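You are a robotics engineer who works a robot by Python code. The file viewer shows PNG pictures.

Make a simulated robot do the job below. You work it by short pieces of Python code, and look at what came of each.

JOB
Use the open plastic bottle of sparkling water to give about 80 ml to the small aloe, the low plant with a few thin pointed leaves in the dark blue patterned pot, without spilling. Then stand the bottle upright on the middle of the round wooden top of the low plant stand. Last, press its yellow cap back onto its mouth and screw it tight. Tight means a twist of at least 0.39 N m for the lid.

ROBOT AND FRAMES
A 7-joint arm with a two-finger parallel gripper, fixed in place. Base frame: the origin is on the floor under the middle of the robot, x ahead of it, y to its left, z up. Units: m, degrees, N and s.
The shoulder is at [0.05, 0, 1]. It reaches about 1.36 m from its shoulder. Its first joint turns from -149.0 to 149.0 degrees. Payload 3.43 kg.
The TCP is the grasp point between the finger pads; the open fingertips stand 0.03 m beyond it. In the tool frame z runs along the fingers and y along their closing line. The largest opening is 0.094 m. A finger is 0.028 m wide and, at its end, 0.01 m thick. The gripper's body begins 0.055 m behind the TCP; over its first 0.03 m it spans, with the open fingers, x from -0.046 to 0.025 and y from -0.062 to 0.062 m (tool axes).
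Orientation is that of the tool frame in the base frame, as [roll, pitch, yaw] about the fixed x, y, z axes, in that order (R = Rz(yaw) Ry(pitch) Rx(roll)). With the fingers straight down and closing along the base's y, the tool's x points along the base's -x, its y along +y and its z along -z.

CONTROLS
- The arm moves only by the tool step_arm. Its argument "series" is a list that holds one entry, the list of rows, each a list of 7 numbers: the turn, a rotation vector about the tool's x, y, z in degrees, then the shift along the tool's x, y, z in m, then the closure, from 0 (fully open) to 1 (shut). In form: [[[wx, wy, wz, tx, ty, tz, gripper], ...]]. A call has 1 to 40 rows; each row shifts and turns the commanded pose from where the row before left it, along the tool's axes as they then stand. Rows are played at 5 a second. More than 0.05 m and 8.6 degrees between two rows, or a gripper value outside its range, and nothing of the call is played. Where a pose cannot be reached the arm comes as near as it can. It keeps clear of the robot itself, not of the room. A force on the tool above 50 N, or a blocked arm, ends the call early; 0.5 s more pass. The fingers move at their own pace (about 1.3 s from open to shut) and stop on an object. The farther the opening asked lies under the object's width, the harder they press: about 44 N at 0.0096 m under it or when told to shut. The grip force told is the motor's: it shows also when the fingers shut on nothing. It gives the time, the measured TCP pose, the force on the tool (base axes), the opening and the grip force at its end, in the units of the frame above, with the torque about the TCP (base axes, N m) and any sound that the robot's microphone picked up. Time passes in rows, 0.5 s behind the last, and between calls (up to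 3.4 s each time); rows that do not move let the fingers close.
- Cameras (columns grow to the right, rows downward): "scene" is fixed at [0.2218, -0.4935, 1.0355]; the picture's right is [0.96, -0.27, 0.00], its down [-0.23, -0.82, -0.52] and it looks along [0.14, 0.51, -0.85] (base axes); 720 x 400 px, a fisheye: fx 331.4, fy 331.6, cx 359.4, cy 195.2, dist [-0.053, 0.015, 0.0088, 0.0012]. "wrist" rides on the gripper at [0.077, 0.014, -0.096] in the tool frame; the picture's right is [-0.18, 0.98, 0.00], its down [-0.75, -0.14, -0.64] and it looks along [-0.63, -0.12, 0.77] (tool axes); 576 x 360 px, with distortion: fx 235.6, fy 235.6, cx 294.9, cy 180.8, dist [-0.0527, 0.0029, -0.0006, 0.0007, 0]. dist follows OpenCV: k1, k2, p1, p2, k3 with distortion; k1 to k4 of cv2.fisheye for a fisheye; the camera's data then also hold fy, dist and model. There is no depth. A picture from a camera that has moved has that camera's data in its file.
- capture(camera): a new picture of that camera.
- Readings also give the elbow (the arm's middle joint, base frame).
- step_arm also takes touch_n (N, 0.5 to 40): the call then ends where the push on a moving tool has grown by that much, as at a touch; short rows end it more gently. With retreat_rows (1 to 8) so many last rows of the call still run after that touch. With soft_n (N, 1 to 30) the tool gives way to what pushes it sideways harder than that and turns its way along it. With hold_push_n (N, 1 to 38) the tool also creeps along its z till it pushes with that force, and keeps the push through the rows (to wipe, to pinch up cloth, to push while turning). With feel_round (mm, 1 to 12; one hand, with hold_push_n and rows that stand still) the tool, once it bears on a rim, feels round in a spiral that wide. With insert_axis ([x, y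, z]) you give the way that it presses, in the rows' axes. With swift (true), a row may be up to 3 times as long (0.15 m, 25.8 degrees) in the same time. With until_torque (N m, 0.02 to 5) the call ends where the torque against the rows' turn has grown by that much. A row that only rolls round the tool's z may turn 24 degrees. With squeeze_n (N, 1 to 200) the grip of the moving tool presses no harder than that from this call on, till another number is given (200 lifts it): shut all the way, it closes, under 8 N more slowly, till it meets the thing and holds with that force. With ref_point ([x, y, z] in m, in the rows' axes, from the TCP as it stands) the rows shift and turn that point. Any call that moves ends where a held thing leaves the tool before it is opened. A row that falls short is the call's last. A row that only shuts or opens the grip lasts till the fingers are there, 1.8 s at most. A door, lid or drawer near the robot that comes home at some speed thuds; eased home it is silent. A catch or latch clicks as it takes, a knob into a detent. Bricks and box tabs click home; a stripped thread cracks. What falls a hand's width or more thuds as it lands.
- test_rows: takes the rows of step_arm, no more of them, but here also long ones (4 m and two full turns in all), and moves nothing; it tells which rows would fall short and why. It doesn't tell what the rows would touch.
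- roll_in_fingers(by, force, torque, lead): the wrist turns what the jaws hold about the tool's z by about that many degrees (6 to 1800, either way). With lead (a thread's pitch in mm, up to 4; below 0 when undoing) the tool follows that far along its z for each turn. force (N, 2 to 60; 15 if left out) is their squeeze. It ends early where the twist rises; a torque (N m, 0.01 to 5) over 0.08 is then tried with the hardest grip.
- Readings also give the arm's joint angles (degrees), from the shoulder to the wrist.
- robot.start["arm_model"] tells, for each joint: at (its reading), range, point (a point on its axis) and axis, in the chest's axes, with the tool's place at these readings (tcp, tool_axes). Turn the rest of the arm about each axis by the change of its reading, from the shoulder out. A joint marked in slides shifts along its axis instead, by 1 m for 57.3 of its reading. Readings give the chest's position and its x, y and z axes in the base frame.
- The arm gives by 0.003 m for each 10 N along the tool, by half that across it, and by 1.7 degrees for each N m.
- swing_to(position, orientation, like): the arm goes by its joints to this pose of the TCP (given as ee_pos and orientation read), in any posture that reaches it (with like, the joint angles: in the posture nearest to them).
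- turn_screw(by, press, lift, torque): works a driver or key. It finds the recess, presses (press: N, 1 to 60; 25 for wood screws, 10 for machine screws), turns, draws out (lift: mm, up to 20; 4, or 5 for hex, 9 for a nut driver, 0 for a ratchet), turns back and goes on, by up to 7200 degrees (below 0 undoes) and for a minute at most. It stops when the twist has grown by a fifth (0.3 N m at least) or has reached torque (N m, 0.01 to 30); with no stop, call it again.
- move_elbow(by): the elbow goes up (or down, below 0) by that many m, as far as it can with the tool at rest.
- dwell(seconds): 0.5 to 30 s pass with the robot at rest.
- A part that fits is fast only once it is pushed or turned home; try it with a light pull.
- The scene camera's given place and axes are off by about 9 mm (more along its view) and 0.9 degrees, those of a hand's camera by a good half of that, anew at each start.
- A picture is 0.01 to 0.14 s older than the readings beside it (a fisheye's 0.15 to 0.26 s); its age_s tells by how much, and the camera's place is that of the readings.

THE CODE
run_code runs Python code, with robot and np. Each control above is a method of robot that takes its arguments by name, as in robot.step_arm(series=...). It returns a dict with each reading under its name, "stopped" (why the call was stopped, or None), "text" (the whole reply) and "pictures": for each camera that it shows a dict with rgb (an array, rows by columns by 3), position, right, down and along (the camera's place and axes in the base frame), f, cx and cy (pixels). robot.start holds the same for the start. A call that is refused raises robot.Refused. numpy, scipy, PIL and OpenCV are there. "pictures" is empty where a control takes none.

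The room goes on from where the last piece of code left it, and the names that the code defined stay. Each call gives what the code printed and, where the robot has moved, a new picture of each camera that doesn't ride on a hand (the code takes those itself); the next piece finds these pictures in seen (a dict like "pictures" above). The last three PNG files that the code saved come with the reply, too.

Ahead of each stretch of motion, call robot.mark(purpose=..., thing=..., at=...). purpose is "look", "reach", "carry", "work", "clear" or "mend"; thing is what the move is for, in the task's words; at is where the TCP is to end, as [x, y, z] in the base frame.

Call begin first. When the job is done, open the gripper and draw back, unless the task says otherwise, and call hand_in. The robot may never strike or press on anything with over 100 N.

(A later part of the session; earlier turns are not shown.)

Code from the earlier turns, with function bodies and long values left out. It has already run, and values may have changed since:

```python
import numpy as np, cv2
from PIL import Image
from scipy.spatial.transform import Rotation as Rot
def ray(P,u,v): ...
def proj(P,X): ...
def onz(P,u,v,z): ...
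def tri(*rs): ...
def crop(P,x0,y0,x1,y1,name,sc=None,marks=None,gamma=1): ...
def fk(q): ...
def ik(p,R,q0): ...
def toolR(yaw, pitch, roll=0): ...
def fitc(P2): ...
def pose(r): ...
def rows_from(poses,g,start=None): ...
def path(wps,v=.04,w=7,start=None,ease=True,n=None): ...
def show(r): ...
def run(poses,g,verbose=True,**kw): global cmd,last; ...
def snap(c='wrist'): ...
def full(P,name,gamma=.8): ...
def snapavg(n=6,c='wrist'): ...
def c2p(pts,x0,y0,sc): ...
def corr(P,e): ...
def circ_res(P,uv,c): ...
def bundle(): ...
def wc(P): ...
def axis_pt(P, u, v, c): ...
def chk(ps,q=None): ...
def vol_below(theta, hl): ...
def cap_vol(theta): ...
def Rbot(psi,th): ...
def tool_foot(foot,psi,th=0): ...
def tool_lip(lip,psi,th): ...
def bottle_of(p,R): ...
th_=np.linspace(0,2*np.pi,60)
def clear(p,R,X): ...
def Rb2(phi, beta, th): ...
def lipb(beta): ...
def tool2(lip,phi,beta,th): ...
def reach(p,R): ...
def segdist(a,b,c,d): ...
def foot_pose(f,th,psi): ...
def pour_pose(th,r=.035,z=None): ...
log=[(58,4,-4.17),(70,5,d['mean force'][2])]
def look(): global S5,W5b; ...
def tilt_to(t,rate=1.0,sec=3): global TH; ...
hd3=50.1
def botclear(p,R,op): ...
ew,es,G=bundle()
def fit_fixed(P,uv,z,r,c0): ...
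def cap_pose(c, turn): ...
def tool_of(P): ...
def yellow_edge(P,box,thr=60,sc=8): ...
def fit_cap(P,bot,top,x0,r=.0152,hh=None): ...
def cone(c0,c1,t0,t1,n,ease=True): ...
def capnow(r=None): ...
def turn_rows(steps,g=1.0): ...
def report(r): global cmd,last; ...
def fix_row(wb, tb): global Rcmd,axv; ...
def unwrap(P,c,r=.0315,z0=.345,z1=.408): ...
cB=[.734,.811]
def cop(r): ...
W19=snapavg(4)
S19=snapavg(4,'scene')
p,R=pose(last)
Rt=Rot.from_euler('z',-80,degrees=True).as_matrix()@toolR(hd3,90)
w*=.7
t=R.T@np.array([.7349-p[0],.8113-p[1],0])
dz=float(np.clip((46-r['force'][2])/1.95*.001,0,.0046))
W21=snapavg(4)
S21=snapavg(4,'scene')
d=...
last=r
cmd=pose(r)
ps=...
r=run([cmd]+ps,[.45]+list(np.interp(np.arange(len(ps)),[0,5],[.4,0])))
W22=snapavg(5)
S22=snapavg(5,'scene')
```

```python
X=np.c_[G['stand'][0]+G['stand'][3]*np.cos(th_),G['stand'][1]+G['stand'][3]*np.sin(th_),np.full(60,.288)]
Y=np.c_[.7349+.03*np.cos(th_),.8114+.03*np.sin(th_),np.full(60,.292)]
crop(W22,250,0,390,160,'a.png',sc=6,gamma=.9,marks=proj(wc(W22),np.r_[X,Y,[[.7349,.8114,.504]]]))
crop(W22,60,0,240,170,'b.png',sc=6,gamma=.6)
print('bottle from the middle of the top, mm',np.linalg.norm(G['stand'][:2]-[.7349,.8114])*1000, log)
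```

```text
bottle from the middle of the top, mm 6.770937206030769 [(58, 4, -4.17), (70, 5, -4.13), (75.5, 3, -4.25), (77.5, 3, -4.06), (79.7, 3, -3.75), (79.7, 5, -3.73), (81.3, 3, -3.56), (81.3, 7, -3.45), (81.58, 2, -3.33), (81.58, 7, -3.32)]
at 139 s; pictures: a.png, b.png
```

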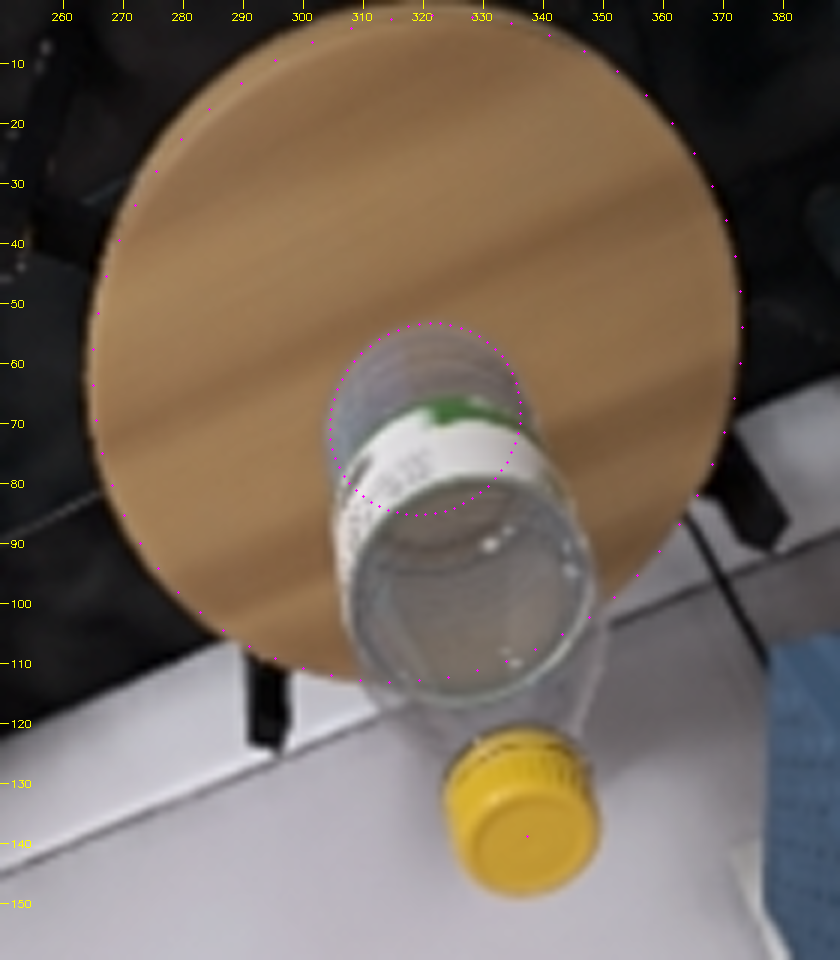

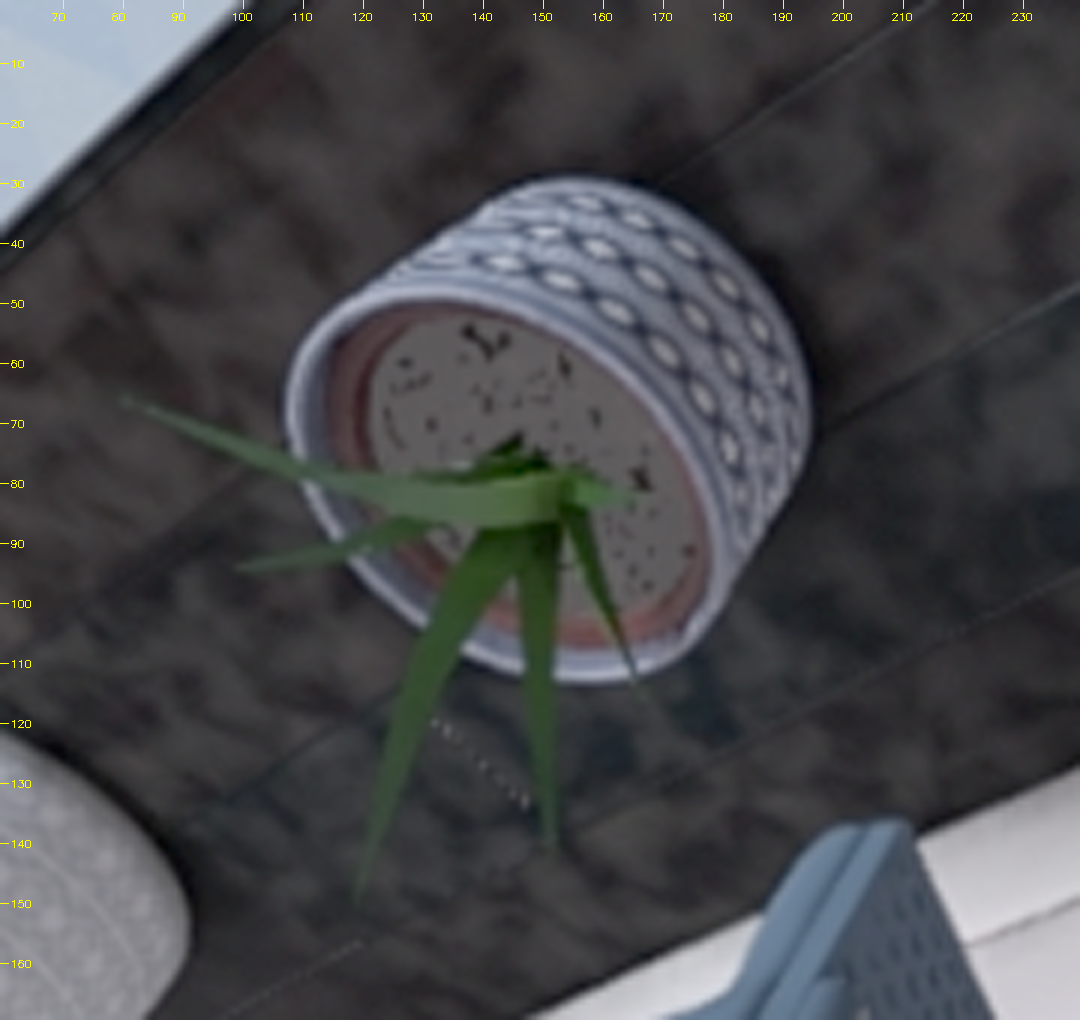

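Request:
hand_in()

```text
Handed in.
```

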